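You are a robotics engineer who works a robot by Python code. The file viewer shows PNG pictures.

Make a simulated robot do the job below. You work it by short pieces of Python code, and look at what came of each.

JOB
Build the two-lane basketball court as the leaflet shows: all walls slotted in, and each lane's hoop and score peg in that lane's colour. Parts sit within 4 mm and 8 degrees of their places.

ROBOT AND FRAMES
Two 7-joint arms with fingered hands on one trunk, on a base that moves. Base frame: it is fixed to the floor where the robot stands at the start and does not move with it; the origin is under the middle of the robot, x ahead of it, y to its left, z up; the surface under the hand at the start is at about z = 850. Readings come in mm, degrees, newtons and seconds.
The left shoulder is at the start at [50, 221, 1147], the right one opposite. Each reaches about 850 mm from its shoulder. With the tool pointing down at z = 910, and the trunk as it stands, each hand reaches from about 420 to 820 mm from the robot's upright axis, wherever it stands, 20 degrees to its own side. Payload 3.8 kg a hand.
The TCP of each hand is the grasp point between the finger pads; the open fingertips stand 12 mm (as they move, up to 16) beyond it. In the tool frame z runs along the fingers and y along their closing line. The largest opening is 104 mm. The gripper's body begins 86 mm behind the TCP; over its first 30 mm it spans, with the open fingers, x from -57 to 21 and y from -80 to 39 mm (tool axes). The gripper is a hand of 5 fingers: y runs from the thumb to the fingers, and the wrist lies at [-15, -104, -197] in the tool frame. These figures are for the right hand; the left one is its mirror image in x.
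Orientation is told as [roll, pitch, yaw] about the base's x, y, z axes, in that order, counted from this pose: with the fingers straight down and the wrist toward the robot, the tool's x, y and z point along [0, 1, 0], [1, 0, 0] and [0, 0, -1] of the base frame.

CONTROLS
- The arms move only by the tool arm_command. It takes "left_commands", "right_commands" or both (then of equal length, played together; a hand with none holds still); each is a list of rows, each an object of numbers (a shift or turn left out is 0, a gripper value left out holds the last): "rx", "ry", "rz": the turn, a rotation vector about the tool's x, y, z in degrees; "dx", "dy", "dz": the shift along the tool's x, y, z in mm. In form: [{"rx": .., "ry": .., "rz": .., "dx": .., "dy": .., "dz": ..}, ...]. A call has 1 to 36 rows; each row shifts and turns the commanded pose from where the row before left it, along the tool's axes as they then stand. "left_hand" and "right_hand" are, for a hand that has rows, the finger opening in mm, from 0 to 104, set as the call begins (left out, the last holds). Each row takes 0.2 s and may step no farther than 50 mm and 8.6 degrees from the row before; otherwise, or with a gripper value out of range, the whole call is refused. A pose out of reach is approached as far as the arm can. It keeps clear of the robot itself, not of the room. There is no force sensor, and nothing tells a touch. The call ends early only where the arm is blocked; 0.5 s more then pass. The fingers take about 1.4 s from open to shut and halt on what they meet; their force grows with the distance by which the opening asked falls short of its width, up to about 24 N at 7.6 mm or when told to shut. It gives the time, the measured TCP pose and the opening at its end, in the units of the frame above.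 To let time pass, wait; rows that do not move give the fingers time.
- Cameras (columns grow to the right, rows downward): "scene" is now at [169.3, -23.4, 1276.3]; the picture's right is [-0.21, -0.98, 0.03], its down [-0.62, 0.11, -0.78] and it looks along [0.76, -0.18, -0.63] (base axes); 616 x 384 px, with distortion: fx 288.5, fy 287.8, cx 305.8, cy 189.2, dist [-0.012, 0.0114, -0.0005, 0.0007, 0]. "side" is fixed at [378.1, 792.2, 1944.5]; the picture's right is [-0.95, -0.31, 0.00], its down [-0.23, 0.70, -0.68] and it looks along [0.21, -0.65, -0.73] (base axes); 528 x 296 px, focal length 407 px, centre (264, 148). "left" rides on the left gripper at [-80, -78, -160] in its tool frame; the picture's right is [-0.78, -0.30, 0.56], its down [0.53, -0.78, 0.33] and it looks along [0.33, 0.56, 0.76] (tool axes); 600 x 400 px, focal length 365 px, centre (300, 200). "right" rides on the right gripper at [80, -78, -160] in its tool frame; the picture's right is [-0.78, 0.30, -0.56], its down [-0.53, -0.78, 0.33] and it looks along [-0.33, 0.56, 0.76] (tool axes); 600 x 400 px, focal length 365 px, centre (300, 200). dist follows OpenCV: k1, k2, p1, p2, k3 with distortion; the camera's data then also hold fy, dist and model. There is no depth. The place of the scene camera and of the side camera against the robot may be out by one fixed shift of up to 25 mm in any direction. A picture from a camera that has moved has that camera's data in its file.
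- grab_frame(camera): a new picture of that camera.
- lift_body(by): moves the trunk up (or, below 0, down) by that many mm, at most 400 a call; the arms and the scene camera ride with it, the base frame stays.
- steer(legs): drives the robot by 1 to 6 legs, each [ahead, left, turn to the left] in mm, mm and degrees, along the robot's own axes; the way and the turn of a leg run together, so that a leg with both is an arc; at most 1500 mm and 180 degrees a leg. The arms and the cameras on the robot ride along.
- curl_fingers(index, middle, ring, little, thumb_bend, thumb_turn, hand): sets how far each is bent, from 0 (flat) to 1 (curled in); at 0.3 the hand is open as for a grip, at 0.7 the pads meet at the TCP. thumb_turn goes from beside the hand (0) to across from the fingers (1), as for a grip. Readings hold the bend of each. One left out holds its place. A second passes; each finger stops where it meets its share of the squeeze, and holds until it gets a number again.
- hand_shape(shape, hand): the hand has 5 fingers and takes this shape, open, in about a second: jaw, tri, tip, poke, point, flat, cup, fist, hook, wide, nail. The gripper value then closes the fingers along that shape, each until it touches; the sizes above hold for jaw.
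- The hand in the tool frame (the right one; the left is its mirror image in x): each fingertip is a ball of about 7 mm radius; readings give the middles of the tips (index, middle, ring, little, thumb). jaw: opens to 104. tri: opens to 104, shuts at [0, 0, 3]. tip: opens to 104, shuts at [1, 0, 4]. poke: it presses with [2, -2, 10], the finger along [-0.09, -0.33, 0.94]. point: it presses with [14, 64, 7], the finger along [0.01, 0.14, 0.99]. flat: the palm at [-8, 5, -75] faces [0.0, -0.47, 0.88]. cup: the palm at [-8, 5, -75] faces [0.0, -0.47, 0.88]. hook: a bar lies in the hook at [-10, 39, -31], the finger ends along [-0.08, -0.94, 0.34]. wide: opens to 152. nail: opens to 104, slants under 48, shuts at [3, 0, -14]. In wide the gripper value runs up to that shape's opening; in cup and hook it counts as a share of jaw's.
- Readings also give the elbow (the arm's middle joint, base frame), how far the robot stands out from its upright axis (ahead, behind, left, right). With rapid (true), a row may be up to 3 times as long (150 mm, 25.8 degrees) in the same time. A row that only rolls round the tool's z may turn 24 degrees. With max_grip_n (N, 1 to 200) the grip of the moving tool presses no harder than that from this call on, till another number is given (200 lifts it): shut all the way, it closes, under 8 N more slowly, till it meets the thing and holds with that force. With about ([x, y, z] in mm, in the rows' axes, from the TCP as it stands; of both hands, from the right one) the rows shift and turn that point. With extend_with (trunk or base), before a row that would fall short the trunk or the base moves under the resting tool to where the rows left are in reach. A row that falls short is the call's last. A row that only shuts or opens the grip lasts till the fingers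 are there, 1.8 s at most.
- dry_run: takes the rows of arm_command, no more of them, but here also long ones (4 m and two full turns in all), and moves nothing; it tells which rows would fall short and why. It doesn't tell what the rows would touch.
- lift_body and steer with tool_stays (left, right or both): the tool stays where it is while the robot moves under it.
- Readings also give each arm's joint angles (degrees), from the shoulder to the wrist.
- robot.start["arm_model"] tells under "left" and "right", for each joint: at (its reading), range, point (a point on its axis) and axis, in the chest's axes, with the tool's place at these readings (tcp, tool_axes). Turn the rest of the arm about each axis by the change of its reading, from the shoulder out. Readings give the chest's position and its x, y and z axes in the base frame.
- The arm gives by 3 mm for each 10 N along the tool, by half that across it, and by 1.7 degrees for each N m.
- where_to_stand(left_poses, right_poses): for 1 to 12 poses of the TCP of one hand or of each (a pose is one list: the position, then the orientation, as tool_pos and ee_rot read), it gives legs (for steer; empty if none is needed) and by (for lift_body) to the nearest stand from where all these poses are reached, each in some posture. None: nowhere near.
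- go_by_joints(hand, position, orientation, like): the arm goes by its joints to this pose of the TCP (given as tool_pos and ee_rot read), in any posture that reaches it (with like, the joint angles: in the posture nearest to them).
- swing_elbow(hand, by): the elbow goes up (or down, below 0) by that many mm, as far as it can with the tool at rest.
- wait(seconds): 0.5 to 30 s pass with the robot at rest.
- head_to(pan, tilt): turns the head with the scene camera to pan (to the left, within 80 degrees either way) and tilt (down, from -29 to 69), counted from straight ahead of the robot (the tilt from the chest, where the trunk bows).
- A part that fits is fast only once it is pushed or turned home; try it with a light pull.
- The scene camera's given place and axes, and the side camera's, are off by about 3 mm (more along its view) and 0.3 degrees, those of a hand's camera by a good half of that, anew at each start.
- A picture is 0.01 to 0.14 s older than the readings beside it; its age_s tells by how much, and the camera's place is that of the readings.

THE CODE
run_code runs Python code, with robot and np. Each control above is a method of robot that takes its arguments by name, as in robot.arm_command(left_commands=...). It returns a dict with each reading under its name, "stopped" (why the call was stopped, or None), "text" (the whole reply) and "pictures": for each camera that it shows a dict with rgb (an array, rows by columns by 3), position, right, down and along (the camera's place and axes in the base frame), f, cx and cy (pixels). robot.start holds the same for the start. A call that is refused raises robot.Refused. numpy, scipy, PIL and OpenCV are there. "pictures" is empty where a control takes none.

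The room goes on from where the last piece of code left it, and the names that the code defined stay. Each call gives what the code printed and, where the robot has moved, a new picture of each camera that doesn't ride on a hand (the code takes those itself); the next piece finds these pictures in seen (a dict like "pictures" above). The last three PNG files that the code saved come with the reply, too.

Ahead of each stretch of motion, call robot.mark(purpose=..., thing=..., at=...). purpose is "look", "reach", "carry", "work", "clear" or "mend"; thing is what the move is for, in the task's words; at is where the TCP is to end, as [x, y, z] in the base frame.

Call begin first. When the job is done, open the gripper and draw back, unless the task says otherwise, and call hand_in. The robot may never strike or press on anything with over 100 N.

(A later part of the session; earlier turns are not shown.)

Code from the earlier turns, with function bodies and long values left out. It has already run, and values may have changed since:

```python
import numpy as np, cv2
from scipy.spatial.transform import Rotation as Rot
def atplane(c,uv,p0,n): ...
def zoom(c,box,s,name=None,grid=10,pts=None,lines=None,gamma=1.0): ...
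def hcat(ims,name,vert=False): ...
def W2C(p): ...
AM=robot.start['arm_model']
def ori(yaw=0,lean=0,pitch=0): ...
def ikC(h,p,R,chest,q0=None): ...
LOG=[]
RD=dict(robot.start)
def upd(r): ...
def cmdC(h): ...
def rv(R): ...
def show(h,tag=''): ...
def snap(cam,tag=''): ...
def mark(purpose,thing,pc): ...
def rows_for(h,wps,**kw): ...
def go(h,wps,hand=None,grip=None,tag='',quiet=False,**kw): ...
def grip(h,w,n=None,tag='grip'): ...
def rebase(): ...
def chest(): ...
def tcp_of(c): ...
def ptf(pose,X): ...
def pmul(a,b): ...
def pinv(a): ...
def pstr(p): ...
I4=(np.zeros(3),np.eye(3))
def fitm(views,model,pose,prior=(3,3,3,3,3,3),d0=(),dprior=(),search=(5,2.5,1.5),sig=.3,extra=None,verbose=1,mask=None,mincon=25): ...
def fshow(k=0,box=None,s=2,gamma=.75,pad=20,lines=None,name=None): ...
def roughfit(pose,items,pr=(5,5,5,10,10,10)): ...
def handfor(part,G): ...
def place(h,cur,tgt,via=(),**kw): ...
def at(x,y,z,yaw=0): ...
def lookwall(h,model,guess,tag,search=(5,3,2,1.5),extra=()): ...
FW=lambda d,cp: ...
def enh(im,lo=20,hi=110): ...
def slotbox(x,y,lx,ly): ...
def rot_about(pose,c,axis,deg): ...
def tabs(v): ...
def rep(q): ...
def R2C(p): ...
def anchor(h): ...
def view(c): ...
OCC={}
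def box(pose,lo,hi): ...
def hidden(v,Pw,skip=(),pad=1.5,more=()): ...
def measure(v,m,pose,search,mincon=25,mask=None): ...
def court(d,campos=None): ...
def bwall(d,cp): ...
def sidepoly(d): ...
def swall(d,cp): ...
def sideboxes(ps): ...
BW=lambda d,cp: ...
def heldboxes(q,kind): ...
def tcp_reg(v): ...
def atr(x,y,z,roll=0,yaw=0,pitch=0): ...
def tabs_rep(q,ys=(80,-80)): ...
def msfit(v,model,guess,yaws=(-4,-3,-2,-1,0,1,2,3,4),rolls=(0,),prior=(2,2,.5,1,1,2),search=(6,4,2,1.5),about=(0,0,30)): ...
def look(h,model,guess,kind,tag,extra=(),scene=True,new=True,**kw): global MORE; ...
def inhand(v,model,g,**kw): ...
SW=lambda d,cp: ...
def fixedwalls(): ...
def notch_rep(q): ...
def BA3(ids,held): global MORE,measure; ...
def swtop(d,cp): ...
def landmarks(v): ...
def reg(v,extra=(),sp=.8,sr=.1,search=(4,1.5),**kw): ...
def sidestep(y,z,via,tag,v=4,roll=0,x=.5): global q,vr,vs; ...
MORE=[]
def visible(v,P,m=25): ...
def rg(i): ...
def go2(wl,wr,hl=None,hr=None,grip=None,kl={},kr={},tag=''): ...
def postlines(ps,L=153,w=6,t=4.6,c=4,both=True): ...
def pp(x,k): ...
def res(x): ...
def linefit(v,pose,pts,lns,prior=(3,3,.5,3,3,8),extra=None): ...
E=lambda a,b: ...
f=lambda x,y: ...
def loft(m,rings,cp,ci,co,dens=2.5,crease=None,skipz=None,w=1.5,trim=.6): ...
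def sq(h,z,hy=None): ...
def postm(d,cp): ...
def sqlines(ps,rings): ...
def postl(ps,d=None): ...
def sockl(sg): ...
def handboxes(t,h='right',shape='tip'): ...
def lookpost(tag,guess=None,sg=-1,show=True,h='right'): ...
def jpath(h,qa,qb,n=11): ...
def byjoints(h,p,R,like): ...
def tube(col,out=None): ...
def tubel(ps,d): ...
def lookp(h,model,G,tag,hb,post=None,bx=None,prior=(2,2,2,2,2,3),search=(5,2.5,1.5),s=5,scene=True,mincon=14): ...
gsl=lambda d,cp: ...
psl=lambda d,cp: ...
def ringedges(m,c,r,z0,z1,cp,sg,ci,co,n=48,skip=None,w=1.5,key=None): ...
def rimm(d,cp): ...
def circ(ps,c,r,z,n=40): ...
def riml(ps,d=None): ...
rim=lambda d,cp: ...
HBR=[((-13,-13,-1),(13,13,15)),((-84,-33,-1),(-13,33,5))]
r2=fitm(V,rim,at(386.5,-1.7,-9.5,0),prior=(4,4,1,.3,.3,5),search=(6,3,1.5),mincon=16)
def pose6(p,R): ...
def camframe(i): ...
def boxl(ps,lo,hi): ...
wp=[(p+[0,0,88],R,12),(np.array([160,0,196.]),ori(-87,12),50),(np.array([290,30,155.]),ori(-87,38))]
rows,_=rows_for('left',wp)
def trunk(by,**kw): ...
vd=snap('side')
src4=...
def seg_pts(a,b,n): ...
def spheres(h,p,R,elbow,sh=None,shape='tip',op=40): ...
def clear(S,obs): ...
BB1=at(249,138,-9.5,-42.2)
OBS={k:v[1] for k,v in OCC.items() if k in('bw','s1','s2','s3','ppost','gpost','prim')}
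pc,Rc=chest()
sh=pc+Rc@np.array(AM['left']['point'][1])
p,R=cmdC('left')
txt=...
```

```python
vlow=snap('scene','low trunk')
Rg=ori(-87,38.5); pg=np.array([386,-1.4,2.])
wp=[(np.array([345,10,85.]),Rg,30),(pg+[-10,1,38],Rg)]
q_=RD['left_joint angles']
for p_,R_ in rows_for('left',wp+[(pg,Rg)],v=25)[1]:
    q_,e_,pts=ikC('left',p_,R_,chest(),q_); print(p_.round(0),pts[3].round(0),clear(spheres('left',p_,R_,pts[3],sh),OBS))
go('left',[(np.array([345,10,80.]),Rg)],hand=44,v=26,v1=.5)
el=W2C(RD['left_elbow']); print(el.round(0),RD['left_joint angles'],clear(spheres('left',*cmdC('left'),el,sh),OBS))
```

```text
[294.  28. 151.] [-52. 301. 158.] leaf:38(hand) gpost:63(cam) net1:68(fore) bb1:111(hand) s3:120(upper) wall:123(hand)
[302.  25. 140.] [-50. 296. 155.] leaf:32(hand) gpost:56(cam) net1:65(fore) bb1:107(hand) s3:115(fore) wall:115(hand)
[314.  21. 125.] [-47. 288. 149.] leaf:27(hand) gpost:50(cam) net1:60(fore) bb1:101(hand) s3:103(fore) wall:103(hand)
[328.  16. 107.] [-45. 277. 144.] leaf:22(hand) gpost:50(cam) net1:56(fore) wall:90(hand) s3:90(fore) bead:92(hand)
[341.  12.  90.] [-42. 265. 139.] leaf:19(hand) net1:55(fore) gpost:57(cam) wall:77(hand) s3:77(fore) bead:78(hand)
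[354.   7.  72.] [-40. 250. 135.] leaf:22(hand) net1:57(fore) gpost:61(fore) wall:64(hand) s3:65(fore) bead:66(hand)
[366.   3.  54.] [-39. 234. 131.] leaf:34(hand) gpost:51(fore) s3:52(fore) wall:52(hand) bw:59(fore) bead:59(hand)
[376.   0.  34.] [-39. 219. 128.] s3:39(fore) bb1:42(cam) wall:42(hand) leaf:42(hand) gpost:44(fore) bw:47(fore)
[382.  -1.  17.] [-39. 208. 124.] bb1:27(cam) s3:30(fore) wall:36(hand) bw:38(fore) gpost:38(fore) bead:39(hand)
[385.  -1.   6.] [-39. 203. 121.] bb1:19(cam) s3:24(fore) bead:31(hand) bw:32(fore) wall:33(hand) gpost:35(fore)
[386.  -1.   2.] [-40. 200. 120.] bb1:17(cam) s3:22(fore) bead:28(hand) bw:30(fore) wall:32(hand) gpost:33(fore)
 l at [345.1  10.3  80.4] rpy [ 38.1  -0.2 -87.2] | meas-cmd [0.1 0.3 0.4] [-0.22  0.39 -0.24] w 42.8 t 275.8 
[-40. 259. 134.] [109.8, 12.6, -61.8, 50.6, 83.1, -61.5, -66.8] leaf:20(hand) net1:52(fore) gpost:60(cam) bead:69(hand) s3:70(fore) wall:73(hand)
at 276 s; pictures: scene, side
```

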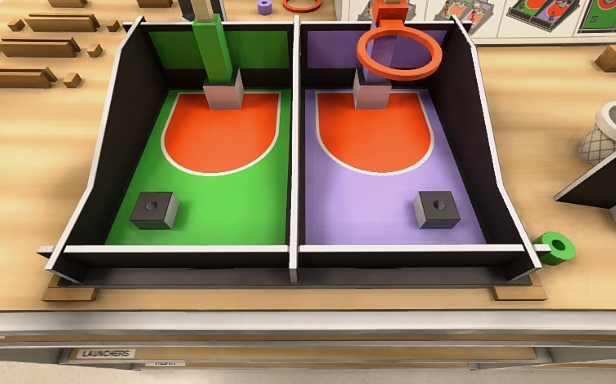

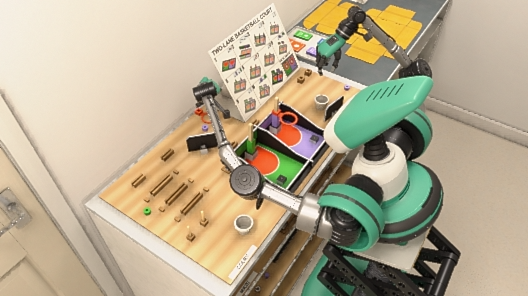

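```python
go('left',[(np.array([379,-1,30.]),Rg)],v=22,v0=.5,v1=.3)
el=W2C(RD['left_elbow']); print(el.round(0),RD['left_joint angles'],clear(spheres('left',*cmdC('left'),el,sh),OBS))
MORE[:]=[]
v=snap('left','rim2 hover'); t=tcp_of(v)
q=fitm([v],rim,r2,prior=(5,5,3,1,1,2),search=(10,5,2.5,1.5),mincon=16); print('tcp',t[0],'rim-tcp',(q[0]-t[0]).round(2),RD['left_fingertips'])
vd=snap('side')
hcat([fshow(0,box=(200,100,520,340),s=3),zoom(vd,(170,70,330,220),5,None,0,gamma=.8)],'a.png',True)
```

```text
l at [378.3  -1.7  30.1] rpy [ 38.2  -0.3 -87.2] | meas-cmd [-0.7 -0.7  0.1] [-0.31  0.28 -0.24] w 44.7 t 277.3 
[-38. 214. 126.] [108.2, 3.5, -60.2, 33.1, 84.2, -56.8, -78.3] s3:36(fore) bb1:38(cam) wall:39(hand) gpost:41(fore) leaf:43(hand) bw:44(fore)
fit [387.06  -3.17  -9.83] [-0.43  0.19  1.15]  sd [0.19 0.09 0.11 0.15 0.11 0.1 ] n [199]
tcp [379.86  -2.08  31.1 ] rim-tcp [  7.2   -1.09 -40.92] [[0.3, 29.3, 3.8], [8.6, -4.0, -46.5], [25.1, -6.1, -55.2], [37.8, -8.0, -61.6], [-0.7, -30.0, 2.9]]
at 277 s; pictures: scene, side, a.png
```

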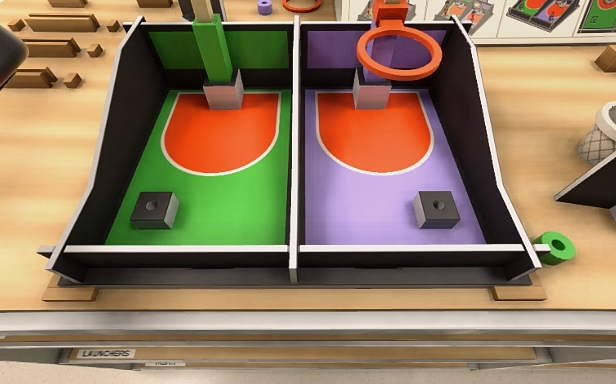

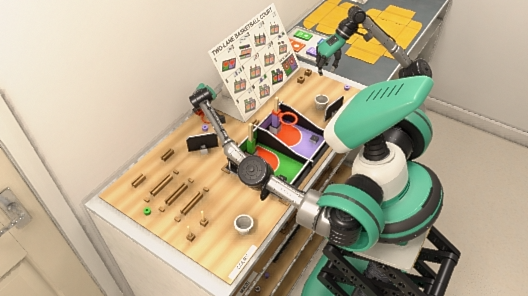

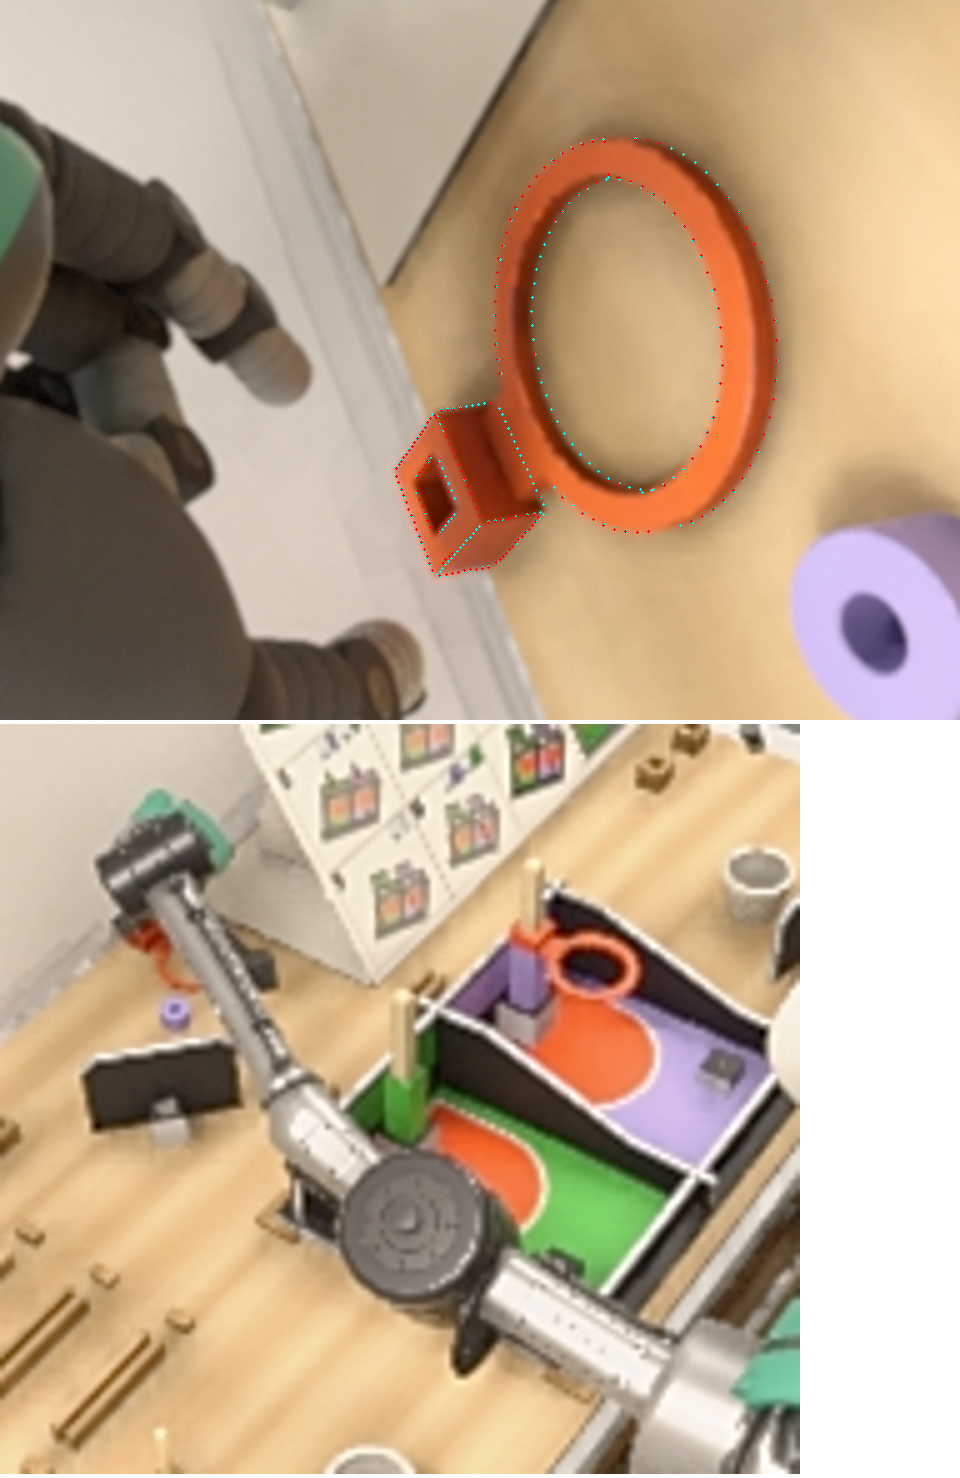

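```python
p,R=cmdC('left')
go('left',[(p+[2.4,-1.1,-29.3],ori(-87.5,38.5))],v=12,v0=.4,v1=.3,hand=40)
el=W2C(RD['left_elbow']); print(el.round(0),RD['left_joint angles'],clear(spheres('left',*cmdC('left'),el,sh),OBS))
v1=snap('left','rim2 open'); t=tcp_of(v1)
q1=fitm([v1],rim,q,prior=(3,3,2,1,1,2),search=(8,4,2,1.5),mincon=16); tips=[ptf(t,x) for x in RD['left_fingertips']]
print('tips in rim axes',[((x-q1[0])@q1[1]).round(1) for x in (tips[0],tips[4])])
zoom(v1,(220,120,460,340),4,'a.png',0,gamma=.8,lines=riml(q1),pts=[tips[0],tips[4]])
```

```text
l at [380.8  -2.1  -0.9] rpy [ 38.2  -0.3 -87.2] | meas-cmd [-0.6  0.  -1.6] [-0.31  0.29  0.26] w 40.1 t 278.5 
[-39. 211. 112.] [105.4, 3.0, -59.9, 32.4, 83.5, -54.5, -79.9] bb1:17(cam) s3:19(fore) bead:24(hand) bw:25(fore) wall:37(hand) gpost:40(fore)
fit [386.41  -2.87 -10.93] [-0.66  0.12  1.19]  sd [0.19 0.09 0.08 0.13 0.08 0.08] n [179]
tips in rim axes [array([ -1.3, -26.7,   7.5]), array([-2.6, 27.8,  9.9])]
at 279 s; pictures: scene, side, a.png
```

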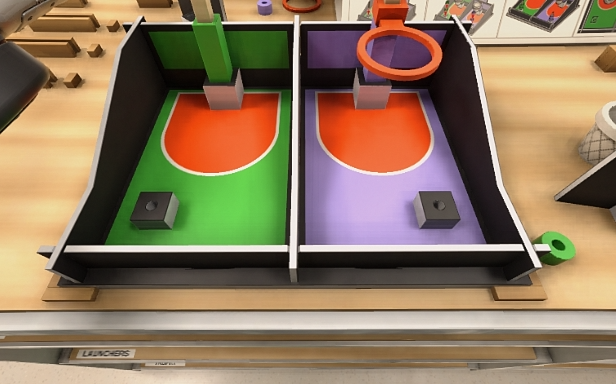

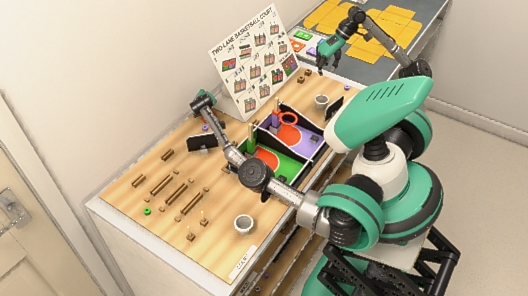

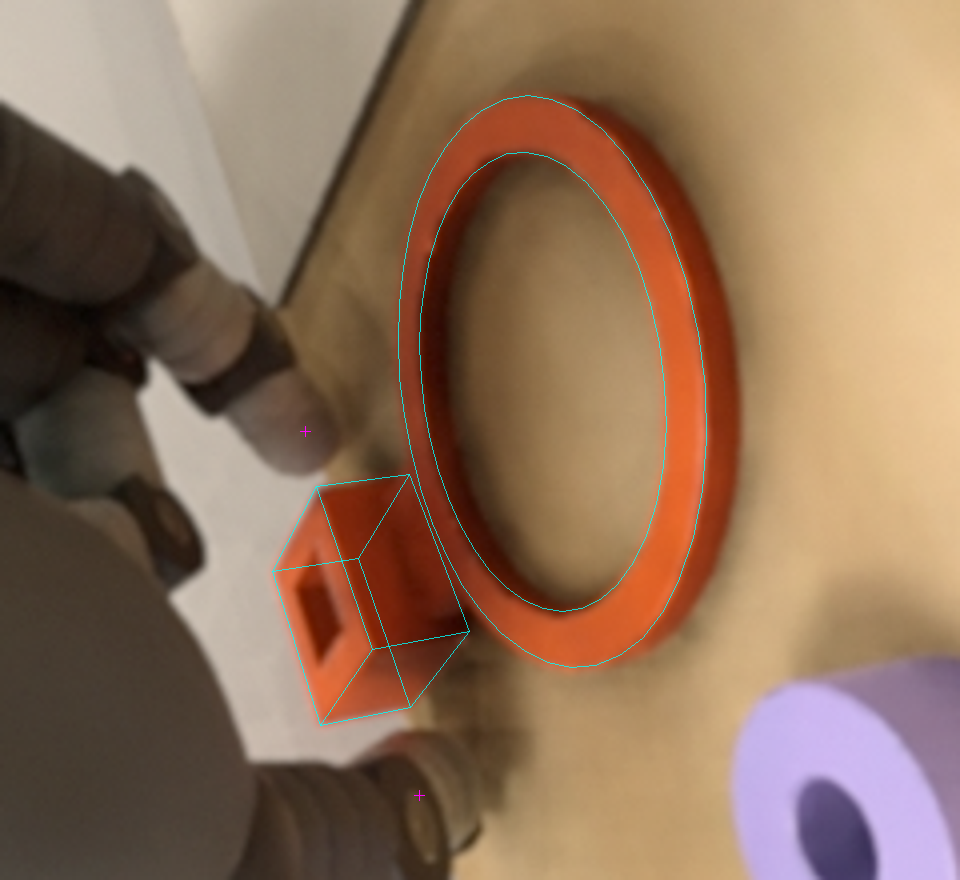

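```python
grip('left',0,12)
v2=snap('left','rim2 gripped'); t=tcp_of(v2)
q2=fitm([v2],rim,q1,prior=(3,3,2,3,3,4),search=(8,4,2,1.5),mincon=16); GR=pmul(pinv(t),q2); tips=[ptf(t,x) for x in RD['left_fingertips']]
print('in hand',pstr(GR),'tips in rim axes',[((x-q2[0])@q2[1]).round(1) for x in (tips[0],tips[4])])
a=fshow(0,box=(220,120,460,340),s=2.2)
if 18<RD['left_gripper_width']<25:
    p,R=cmdC('left'); mark('carry','far rim',(81,78,180))
    go('left',[(p+[-3,0,20],R)],v=10,v0=.3,v1=.8)
    v3=snap('left','rim2 lifted'); t=tcp_of(v3)
    q3=fitm([v3],rim,pmul(t,GR),prior=(2,2,2,3,6,4),search=(12,6,3,1.5),mincon=16); G3=pmul(pinv(t),q3); print('shift in hand',pstr(pmul(pinv(GR),G3)))
    hcat([a,fshow(0,box=(220,120,460,340),s=2.2)],'a.png')
```

```text
grip l at [380.8  -1.8  -0.6] rpy [ 38.2  -0.3 -87.2] | meas-cmd [-0.6  0.3 -1.3] [-0.31  0.29  0.26] w 21.8 t 280.2 
   tips [[-0.9, 17.1, 3.7], [7.8, -3.5, -52.3], [25.1, -6.5, -60.7], [36.0, -6.8, -65.2], [0.0, -16.8, 2.1]] [0.62, 0.96, 0.98, 0.99, 0.62, 1.0]
fit [385.82  -2.73 -10.29] [0.33 0.13 1.68]  sd [0.19 0.15 0.09 0.14 0.08 0.13] n [144]
in hand [-3.83  0.22 10.85] [179.69 -38.4    1.3 ] tips in rim axes [array([ -1.8, -16.8,   7.6]), array([-2.7, 17.1,  9.1])]
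 l at [379.   -2.4  19.6] rpy [ 38.2  -0.2 -87.2] | meas-cmd [ 0.6 -0.3 -1.1] [-0.21  0.29  0.26] w 21.8 t 281.5 
fit [383.46  -3.52   9.67] [ 0.54 -0.01  1.59]  sd [0.2  0.14 0.09 0.11 0.09 0.14] n [174]
shift in hand [ 0.14 -0.07 -0.06] [ 0.17 -0.12 -0.06]
at 282 s; pictures: scene, side, a.png
```

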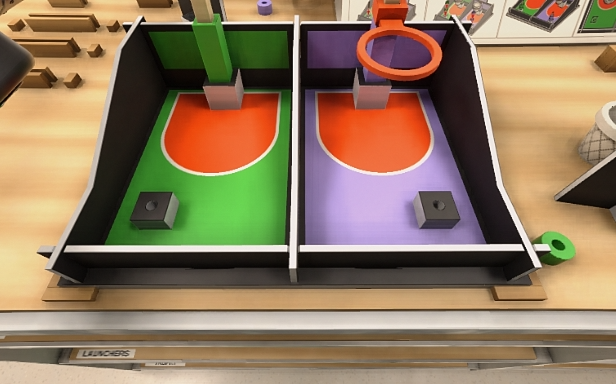

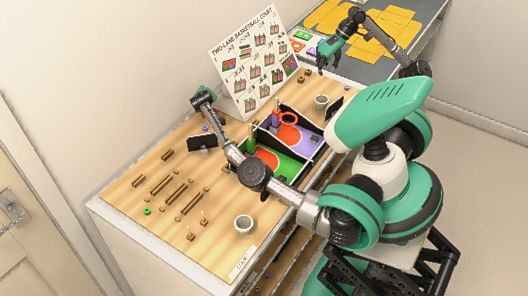

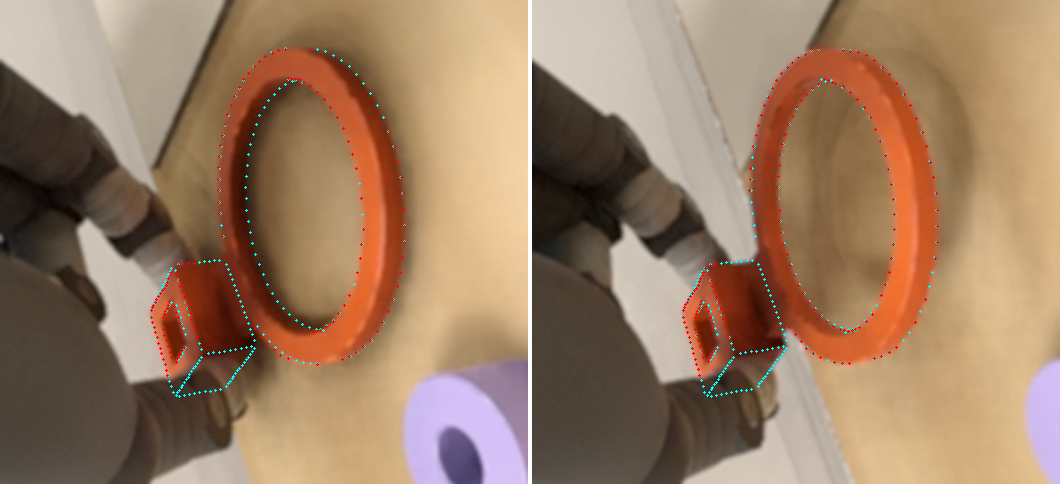

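```python
GR=G3; p,R=cmdC('left')
go('left',[(np.array([345,12,88.]),R,30),(np.array([280,36,180.]),R)],v=30,v0=.4,acc=.25,v1=.2)
trunk(135,tool_stays='both')
rebase(); anchor('left'); anchor('right')
v=snap('left','rim2 up'); t=tcp_of(v)
q=fitm([v],rim,pmul(t,GR),prior=(2,2,2,3,6,4),search=(12,6,3,1.5),mincon=16); G4=pmul(pinv(t),q); print('shift in hand',pstr(pmul(pinv(GR),G4)))
fshow(0,box=(220,120,460,340),s=2.5,name='a.png')
Hd=handfor(at(81,78,176),G4); wp=[(np.array([170,60,200.]),Hd[1],40),(Hd[0]+[15,0,8],Hd[1],10),Hd]
rows,_=rows_for('left',wp+[(Hd[0]-[0,0,90],Hd[1])]); print(robot.dry_run(left_commands=rows)['text'].split('\n')[0])
```

```text
l at [280.9  35.1 179.3] rpy [ 38.4   0.  -87.6] | meas-cmd [ 0.9 -0.9 -0.7] [-0.    0.1  -0.14] w 21.8 t 284.0 
None chest [-426.3    1.1  281. ] pitch 8.2 [-225.0, 231.0] elbows [-106.  304.  261.] [-337. -508.  276.] [92.8, 21.7, -67.2, 61.9, 85.8, -55.5, -65.5] [83.6, 85.9, -63.4, 107.6, 115.8, -72.8, -39.2]
 l at [280.1  36.8 178.9] rpy [ 38.4   0.  -87.6] | meas-cmd [ 0.1  0.8 -1.1] [-0.    0.1  -0.14] w 21.8 t 286.7 
 r at [   9.3 -318.1  147.5] rpy [ 0.2  0.1 59.7] | meas-cmd [ 0.5  1.4 -1.9] [ 0.01  0.24 -0.33] w 34.5 t 286.7 
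anchor l at [280.1  36.8 178.9] rpy [ 38.4   0.  -87.6] | meas-cmd [0.4 0.7 0.2] [-0.01  0.1  -0.14] w 21.8 t 286.7 
anchor r at [   9.3 -318.1  147.5] rpy [ 0.2  0.1 59.7] | meas-cmd [ 0.5  1.4 -1.9] [ 0.01  0.24 -0.33] w 34.5 t 286.7 
fit [285.55  35.45 167.52] [-0.29 -0.4   2.56]  sd [0.16 0.13 0.08 0.11 0.08 0.13] n [190]
shift in hand [ 0.53 -0.28 -0.  ] [-0.93 -0.36  1.32]
every row is in reach
at 287 s; pictures: scene, side, a.png
```

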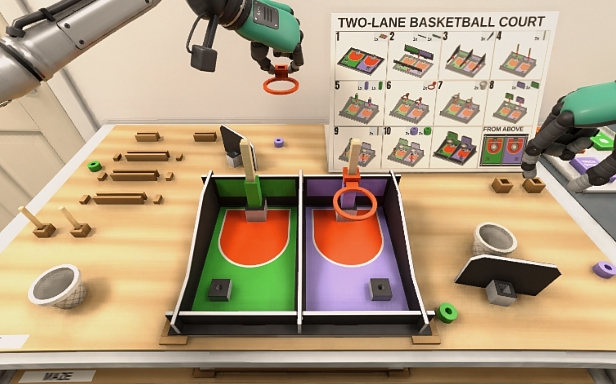

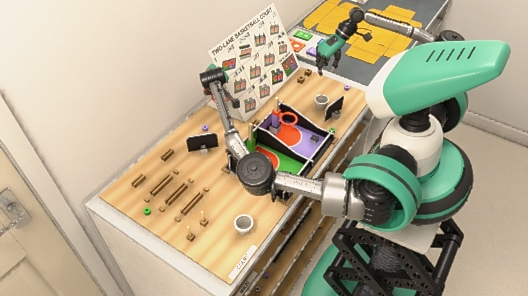

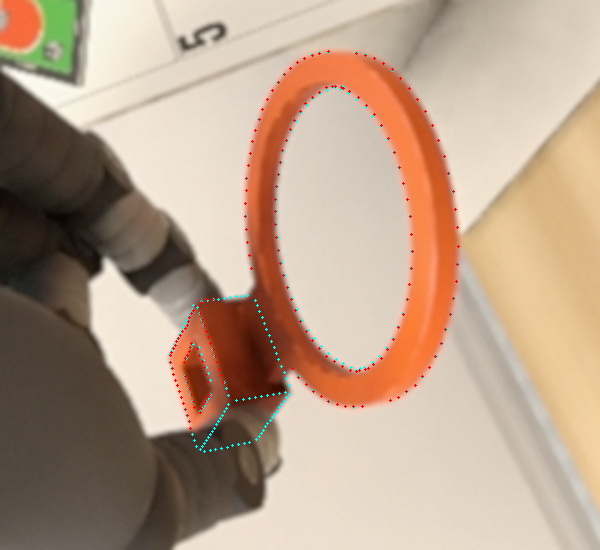

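```python
def backx(i,uv,x):
    c=view(i); t=tcp_of(c); P=atplane(c,[uv],ptf(t,(x,0,0)),t[1][:,0]); return ((P-t[0])@t[1]).round(1)
print([(c['id'],c['tag']) for c in LOG[133:142]])
i3=[c['id'] for c in LOG if c['tag']=='tip open'][0]
for nm,uv in(('PIP',(346,207)),('mid',(353,229)),('DIP',(336,250))): print(nm,backx(i3,uv,-9),backx(i3,uv,-2))
c=view(len(LOG)-1); t=tcp_of(c); vs=snap('scene'); ws=reg(vs,sp=1.0,sr=.15,search=(6,3,1.5),verbose=False)
G=G4; ax=[ptf(pmul(t,G),(0,0,z)) for z in np.arange(14,75,10)]; print(RD['left_fingertips'],RD['left_bend'])
tips=[ptf(t,x) for x in RD['left_fingertips']]
i=[c_['id'] for c_ in LOG if c_['tag']=='post2 in' and c_['cam']=='scene'][0]
hcat([zoom(c,(170,150,350,330),3.2,None,10,gamma=.55,pts=tips,lines=[ax]),zoom(view(len(LOG)-3 if False else [c_['id'] for c_ in LOG if c_['tag']=='posts done' and c_['cam']=='scene'][0]),(515,85,616,200),4.5,None,0,gamma=.55)],'a.png')
```

```text
[(133, 'post2 open'), (134, 'post2 gripped'), (135, ''), (136, 'tip open'), (137, 'tip at post'), (138, 'tip at post'), (139, 'post2 tip-gripped'), (140, 'post2 lifted'), (141, 'post2 over')]
PIP [ -9.   39.7 -20.2] [ -2.   30.5 -31.2]
mid [ -9.  21. -32.] [ -2.   13.3 -42. ]
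DIP [ -9.   11.4 -22.3] [ -2.    4.4 -33.1]
[[0.7, 17.1, 3.4], [7.7, -2.4, -59.4], [25.6, -4.0, -65.7], [37.4, -5.8, -70.4], [1.3, -17.0, 1.9]] [0.62, 1.0, 1.0, 1.0, 0.62, 1.0]
at 287 s; pictures: a.png
```

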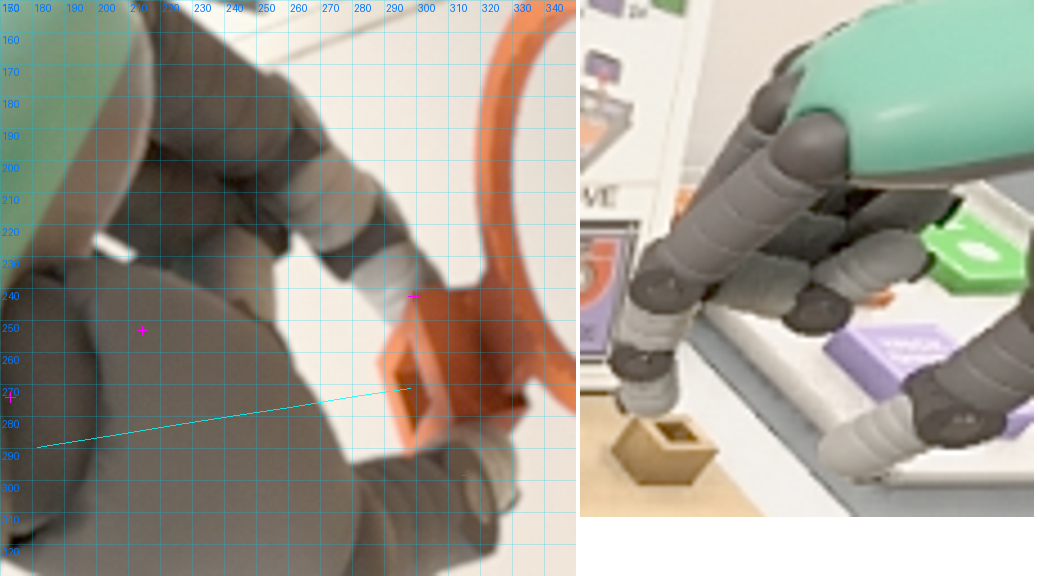

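```python
GR=G4; mark('carry','far rim',Hd[0])
Hd=handfor(at(80.8,78,172),GR); wp=[(np.array([170,62,196.]),Hd[1],40),Hd]
go('left',wp,v=36,v0=.3,acc=.25,v1=.15); print(RD['left_joint angles'],W2C(RD['left_elbow']).round(0))
BX2=(220,120,460,340)
q=lookp('left',rim,GR,'rim2 over',HBR,post=at(80.95,78,0),bx=BX2,prior=(3,3,2,3,3,4),search=(8,4,2,1.5),s=3)
```

```text
l at [ 77.6  78.4 184.5] rpy [ 38.1  -0.1 -90.2] | meas-cmd [ 1.1 -0.2  1.5] [-0.36 -0.18 -0.01] w 21.8 t 289.0 
[86.2, 55.4, -63.5, 119.7, 81.1, -57.9, -38.7] [-199.  448.  250.]
reg #216 left [0.21 0.97 2.24 0.39 0.   0.07] sd [0.52 0.43 0.39 0.07 0.1  0.05] n [75] rms 0.06
post top [ 81.1   77.52 158.5 ]
fit [ 81.59  79.43 175.3 ] [0.44 0.16 0.29]  sd [0.09 0.07 0.05 0.09 0.06 0.09] n [191, 186]
in hand [-3.78  0.06 10.34] [-179.63  -38.11   -0.48]
at 289 s; pictures: scene, side, a.png
```

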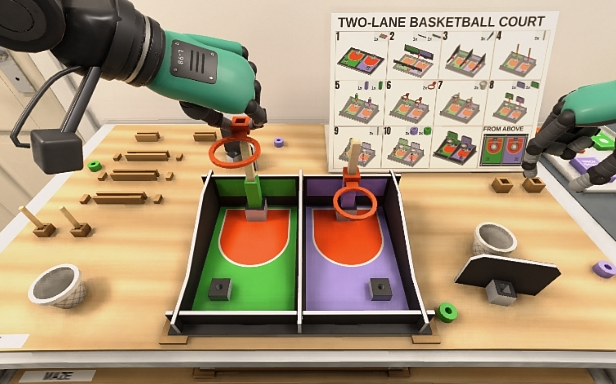

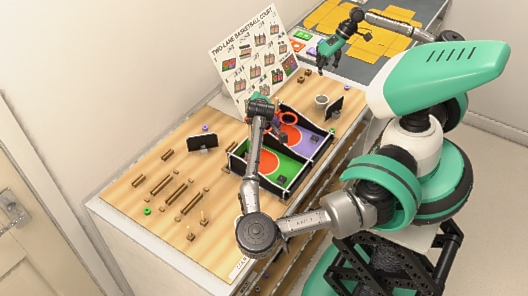

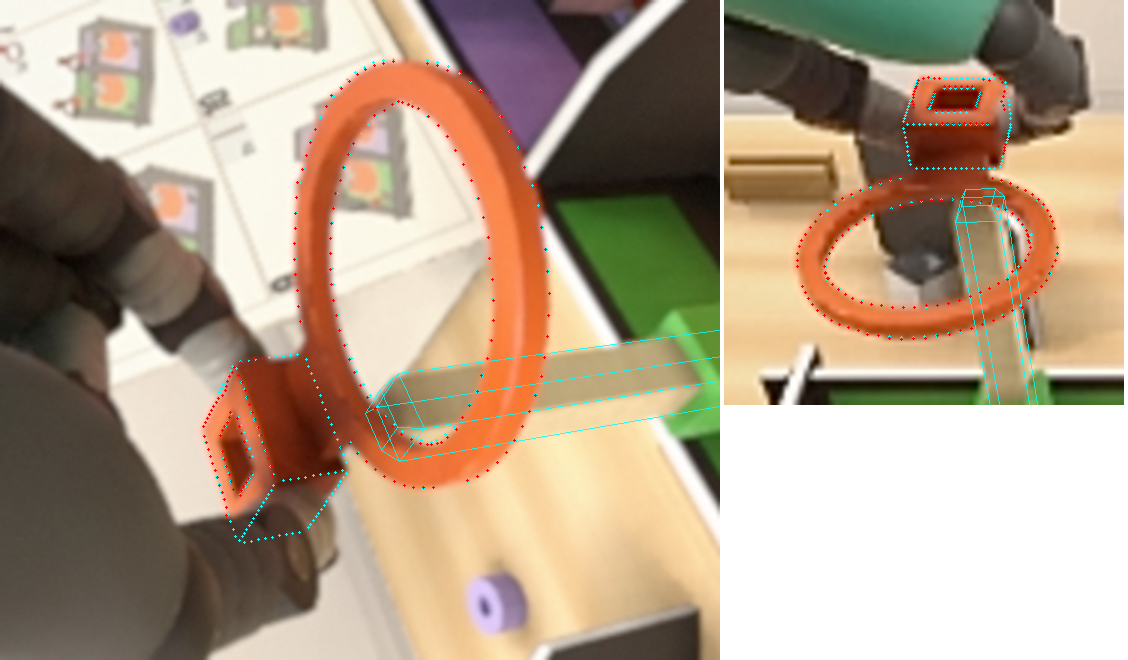

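```python
GR=lookp.G; top=ptf(lookp.post,(0,0,158.5)); print(pstr(lookp.post)); top[:2]=(top[:2]+[80.7,78.0])/2
place('left',q,at(top[0],top[1],161.5,0),v=10)
q=lookp('left',rim,GR,'rim2 near',HBR,post=at(80.95,78,0),bx=BX2,s=3); GR=lookp.G; top=ptf(lookp.post,(0,0,158.5))
if np.linalg.norm((q[0]-top)[:2])<1.8 and q[0][2]>159:
    mark('work','far rim',(77,78,97))
    place('left',q,at(top[0],top[1],152,0),via=[at(top[0],top[1],160,0)],v=5,blend=1,v0=.4,v1=.8)
    q=lookp('left',rim,GR,'rim2 on',HBR,bx=BX2,s=3,search=(8,4,2,1.5),prior=(2,2,2,4,4,4))
    dG=pmul(pinv(GR),lookp.G); print('shift in hand',pstr(dG))
    if np.linalg.norm(dG[0])<1.5 and np.linalg.norm(rv(dG[1]))<4:
        place('left',q,at(top[0],top[1],142,0),v=8,v0=.5,v1=.5)
        q=lookp('left',rim,lookp.G,'rim2 on2',HBR,bx=BX2,s=3,search=(8,4,2,1.5))
```

```text
[80.93 77.91 -0.  ] [0.15 0.06 1.34]
 l at [ 75.   77.9 170.5] rpy [ 37.8   0.1 -90.2] | meas-cmd [-0.8  1.   1.3] [0.28 0.29 0.28] w 21.4 t 290.2 
reg #218 left [-1.99 -1.44  0.46  0.35  0.02  0.05] sd [0.51 0.4  0.36 0.07 0.1  0.05] n [83] rms 0.09
post top [ 80.58  77.34 158.5 ]
fit [ 80.82  77.54 160.25] [-0.11  0.01 -0.53]  sd [0.08 0.08 0.06 0.1  0.07 0.1 ] n [194, 195]
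in hand [-3.5   0.08 10.81] [179.24 -37.86   0.47]
 l at [ 76.2  76.5 162. ] rpy [ 37.8   0.  -90.2] | meas-cmd [ 0.7 -0.2  1.1] [ 0.07  0.3  -0.24] w 21.4 t 291.3 
reg #220 left [ 0.69 -1.34  0.62  0.29 -0.02  0.07] sd [0.46 0.36 0.34 0.06 0.09 0.06] n [82] rms 0.08
fit [ 81.41  77.47 152.67] [ 1.39 -0.13 -2.16]  sd [0.1  0.08 0.06 0.11 0.07 0.1 ] n [191, 167]
in hand [-3.    0.06 10.63] [179.52 -37.67   2.53]
shift in hand [0.29 0.02 0.44] [ 1.54 -0.15 -1.63]
 l at [ 75.6  75.3 151.6] rpy [ 37.8  -1.7 -87.7] | meas-cmd [ 0.8 -1.2  1.3] [-0.25  0.11  0.09] w 21.4 t 292.2 
reg #222 left [ 0.48 -1.02  0.98  0.35 -0.    0.05] sd [0.41 0.24 0.32 0.04 0.09 0.06] n [92] rms 0.08
fit [ 80.87  76.87 141.72] [-0.02 -0.24  0.46]  sd [0.11 0.1  0.09 0.11 0.11 0.12] n [147, 148]
in hand [-2.81 -0.03 10.59] [179.71 -37.56   2.42]
at 292 s; pictures: scene, side, a.png
```

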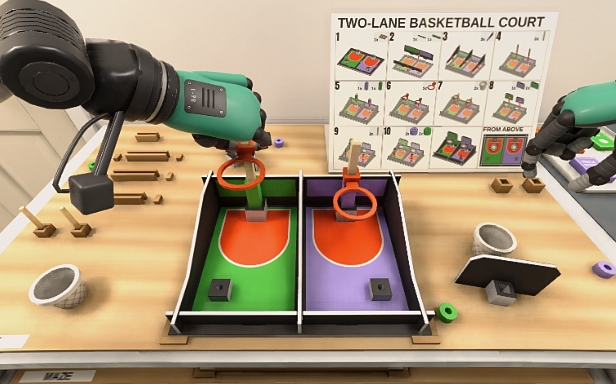

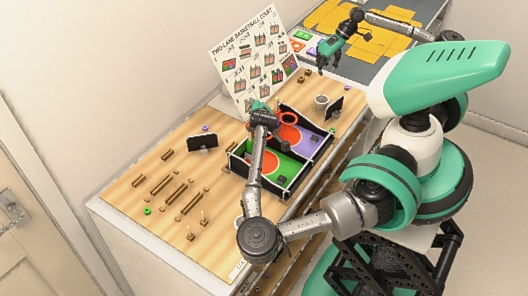

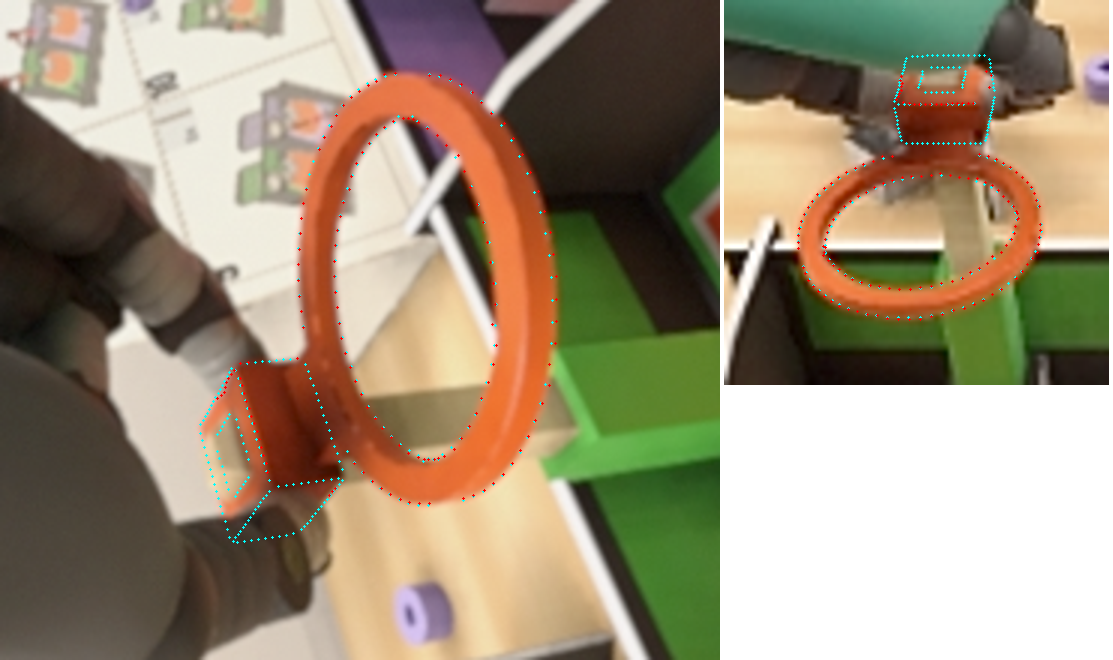

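```python
GR=lookp.G
r=upd(robot.curl_fingers(ring=.35,little=.35,hand='left')); print(r['stopped'],RD['left_fingertips'],RD['left_bend'],RD['left_gripper_width'],RD['left_shape'])
q=lookp('left',rim,GR,'rim2 uncurl',HBR,bx=(170,100,460,340),s=2.6,search=(8,4,2,1.5),prior=(2,2,2,4,4,4))
```

```text
None [[0.7, 17.1, 3.4], [7.7, -2.4, -59.4], [27.0, -4.7, -52.6], [36.4, -7.8, -60.2], [-0.2, -16.9, 2.7]] [0.62, 1.0, 0.93, 0.95, 0.62, 1.0] 18.4 fingers
reg #224 left [ 0.6  -0.84  0.93  0.31  0.    0.05] sd [0.41 0.24 0.32 0.04 0.09 0.05] n [94] rms 0.08
fit [ 80.67  77.17 142.06] [-0.18 -0.3   1.29]  sd [0.1  0.16 0.1  0.1  0.12 0.18] n [143, 141]
in hand [-3.02 -0.19 10.35] [-179.76  -37.53    1.34]
at 293 s; pictures: scene, side, a.png
```

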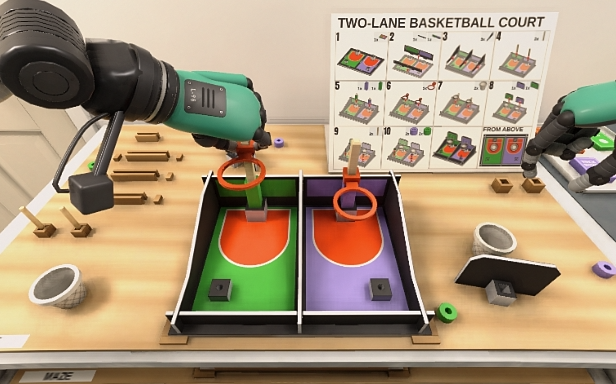

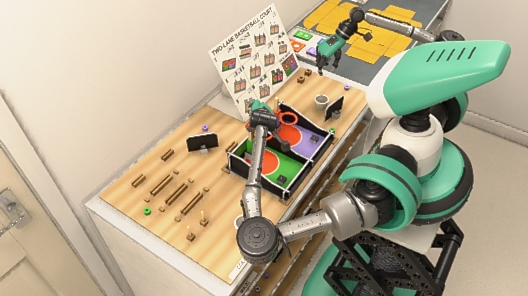

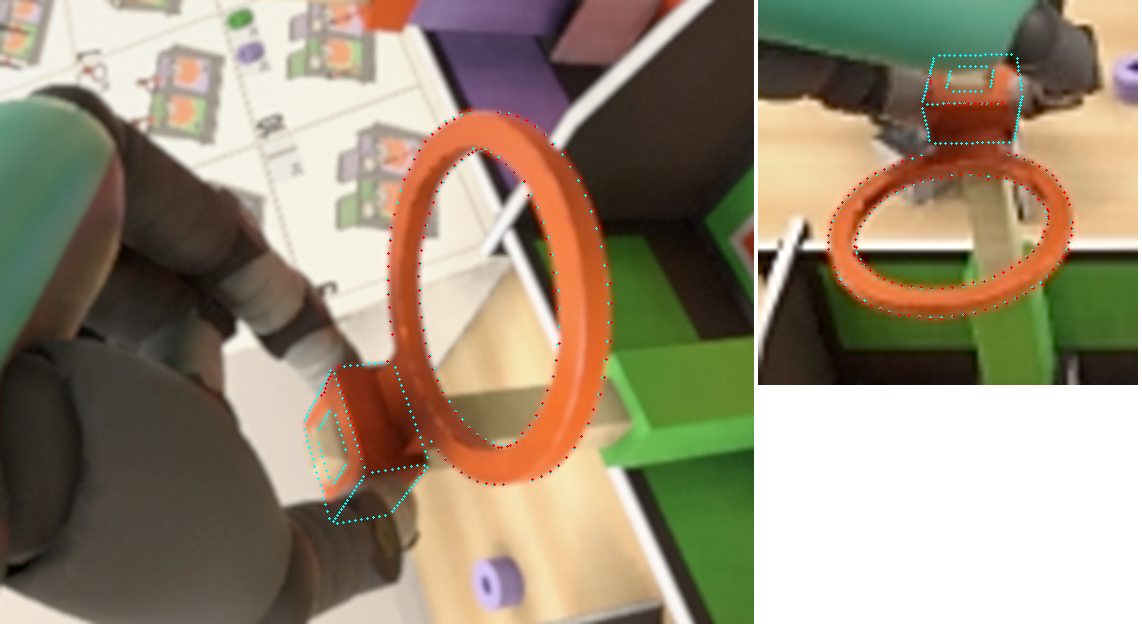

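```python
v=snap('left'); print(RD['time_s'],RD['left_fingertips'],RD['left_bend'])
if RD['left_bend'][2]>.5:
    r=upd(robot.wait(seconds=1.5)); print(RD['time_s'],RD['left_fingertips'],RD['left_bend'],r['text'][:300])
```

```text
293.5 [[0.7, 17.1, 3.4], [7.7, -2.4, -59.4], [27.0, -4.7, -52.6], [36.4, -7.8, -60.2], [-0.2, -16.9, 2.7]] [0.62, 1.0, 0.93, 0.95, 0.62, 1.0]
295.0 [[0.7, 17.1, 3.4], [7.7, -2.4, -59.4], [27.0, -5.4, -50.2], [35.8, -7.8, -59.1], [-0.2, -16.9, 2.7]] [0.62, 1.0, 0.92, 0.94, 0.62, 1.0] time_s: 295.0
left_tool_pos: [715.5, -106.3, 1023.3]
left_ee_rot: [37.8, -1.5, -103.2]
left_gripper_width: 18.4
left_shape: fingers
left_bend: [0.62, 1.0, 0.92, 0.94, 0.62, 1.0]
left_fingertips: [[0.7, 17.1, 3.4], [7.7, -2.4, -59.4], [27.0, -5.4, -50.2], [35.8, -7.8, -59.1], [-0.2, -16.9, 2.7]]
left
at 295 s; pictures: scene, side
```

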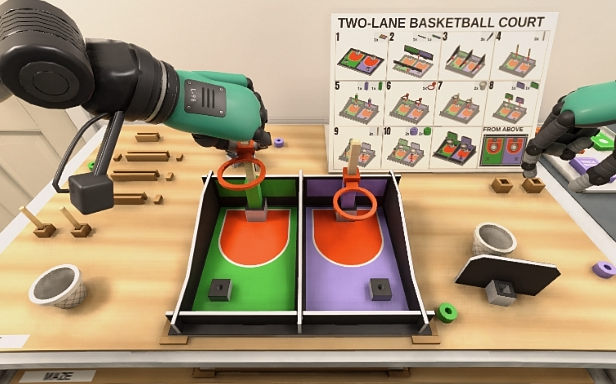

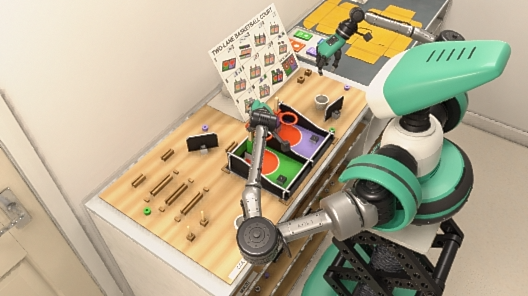

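```python
r=upd(robot.curl_fingers(ring=.3,little=.3,hand='left')); print(r['stopped'],RD['time_s'],RD['left_fingertips'],RD['left_bend'],RD['left_gripper_width'],RD['left_shape'])
print(r['text'][-500:])
```

```text
None 296.2 [[0.7, 17.1, 3.4], [7.7, -2.4, -59.4], [26.3, -1.0, -39.5], [38.1, -6.1, -46.9], [-0.2, -16.9, 2.7]] [0.62, 1.0, 0.85, 0.87, 0.62, 1.0] 18.4 fingers
ps: [[0.2, 23.7, 4.6], [-9.3, -4.0, -48.4], [-24.6, -7.1, -56.5], [-36.3, -8.3, -61.7], [0.3, -24.7, 2.6]]
right_joint angles: [83.7, 86.0, -63.3, 107.7, 115.8, -72.8, -39.1]
right_elbow: [161.3, -560.1, 1147.6]
trunk travel left (down, up): [-225.0, 231.0]
robot x, y, heading: [201.3, -38.0, -15.4]
stands out: [532.0, 377.0, 523.0, 573.0]
chest position: [211.6, -43.0, 1151.6]
chest axes: [[0.9539, -0.2651, -0.1409], [0.2678, 0.9635, 0.0001], [0.1358, -0.0378, 0.99]]
head pan, tilt: [0.0, 35.9]
at 296 s; pictures: scene, side
```

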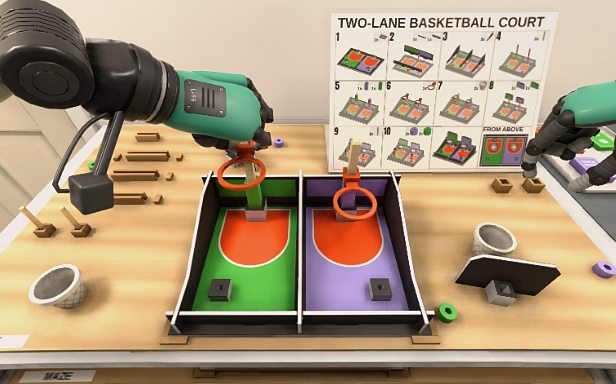

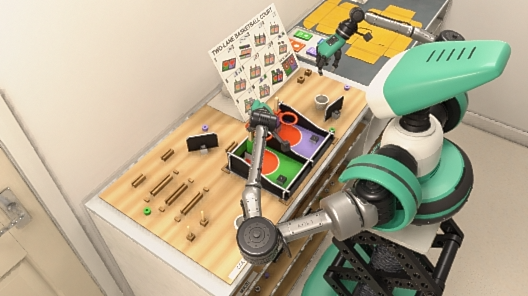

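```python
for k in range(4):
    r=upd(robot.curl_fingers(ring=.3,little=.3,hand='left')); print(r['stopped'],RD['time_s'],RD['left_fingertips'],RD['left_bend'])
    if max(RD['left_bend'][2:4])<=.67: break
q=lookp('left',rim,lookp.G,'rim2 uncurl',HBR,bx=(170,100,460,340),s=2.6,search=(8,4,2,1.5),prior=(2,2,2,4,4,4))
```

```text
None 297.4 [[0.7, 17.1, 3.4], [7.7, -2.4, -59.4], [27.8, 7.8, -25.7], [39.1, 1.7, -35.7], [-0.2, -16.9, 2.7]] [0.62, 1.0, 0.77, 0.79, 0.62, 1.0]
None 298.6 [[0.7, 17.1, 3.4], [7.7, -2.4, -59.4], [26.7, 22.1, -16.0], [38.7, 12.6, -28.3], [-0.2, -16.9, 2.7]] [0.62, 1.0, 0.68, 0.73, 0.62, 1.0]
None 299.7 [[0.7, 17.1, 3.4], [7.7, -2.4, -59.4], [26.4, 30.4, -10.4], [37.3, 18.1, -23.1], [-0.2, -16.9, 2.7]] [0.62, 1.0, 0.57, 0.7, 0.62, 1.0]
None 300.8 [[0.7, 17.1, 3.4], [7.7, -2.4, -59.4], [26.9, 35.5, -5.8], [38.4, 21.7, -20.8], [-0.2, -16.9, 2.7]] [0.62, 1.0, 0.51, 0.64, 0.62, 1.0]
reg #227 left [ 0.5  -0.74  0.82  0.28 -0.01  0.05] sd [0.42 0.24 0.34 0.05 0.09 0.07] n [83] rms 0.06
fit [ 80.65  77.8  141.89] [-0.24 -0.2   2.2 ]  sd [0.12 0.19 0.1  0.11 0.12 0.21] n [139, 143]
in hand [-3.04 -0.76 10.52] [-179.08  -37.64    0.18]
at 301 s; pictures: scene, side, a.png
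```

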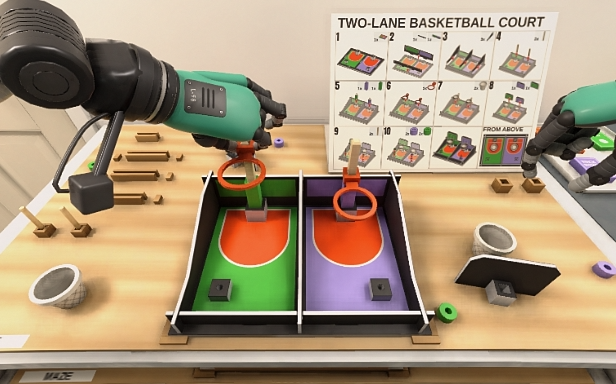

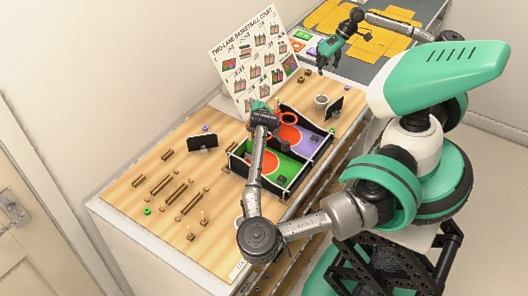

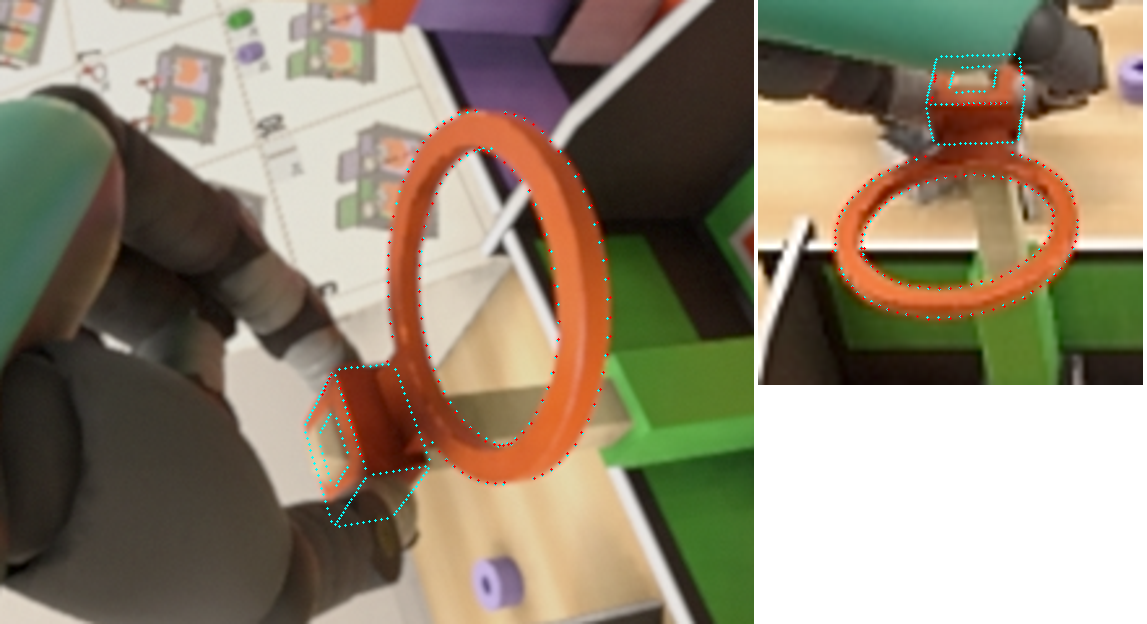

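```python
mark('work','far rim',(76,78,97))
place('left',q,at(80.9,77.9,87,0),v=12,v0=.4,acc=.2,v1=.25)
print(RD['left_bend'])
q=lookp('left',rim,lookp.G,'rim2 low',HBR,bx=(170,100,460,340),s=2.6,search=(8,4,2,1.5),prior=(2,2,2,4,4,4))
```

```text
l at [75.8 75.6 97.8] rpy [ 37.8  -1.4 -89.9] | meas-cmd [ 0.7 -1.3  2.4] [-0.18 -0.07  0.1 ] w 18.4 t 303.0 
[0.62, 1.0, 0.5, 0.64, 0.62, 1.0]
reg #229 left [ 0.44 -0.15  2.32  0.31  0.04  0.17] sd [0.33 0.25 0.31 0.04 0.09 0.09] n [67] rms 0.10
fit [80.78 77.6  86.8 ] [ 0.67  0.79 -0.49]  sd [0.13 0.14 0.1  0.13 0.1  0.15] n [138, 105]
in hand [-3.56 -0.49 10.61] [-178.58  -38.5     0.62]
at 303 s; pictures: scene, side, a.png
```

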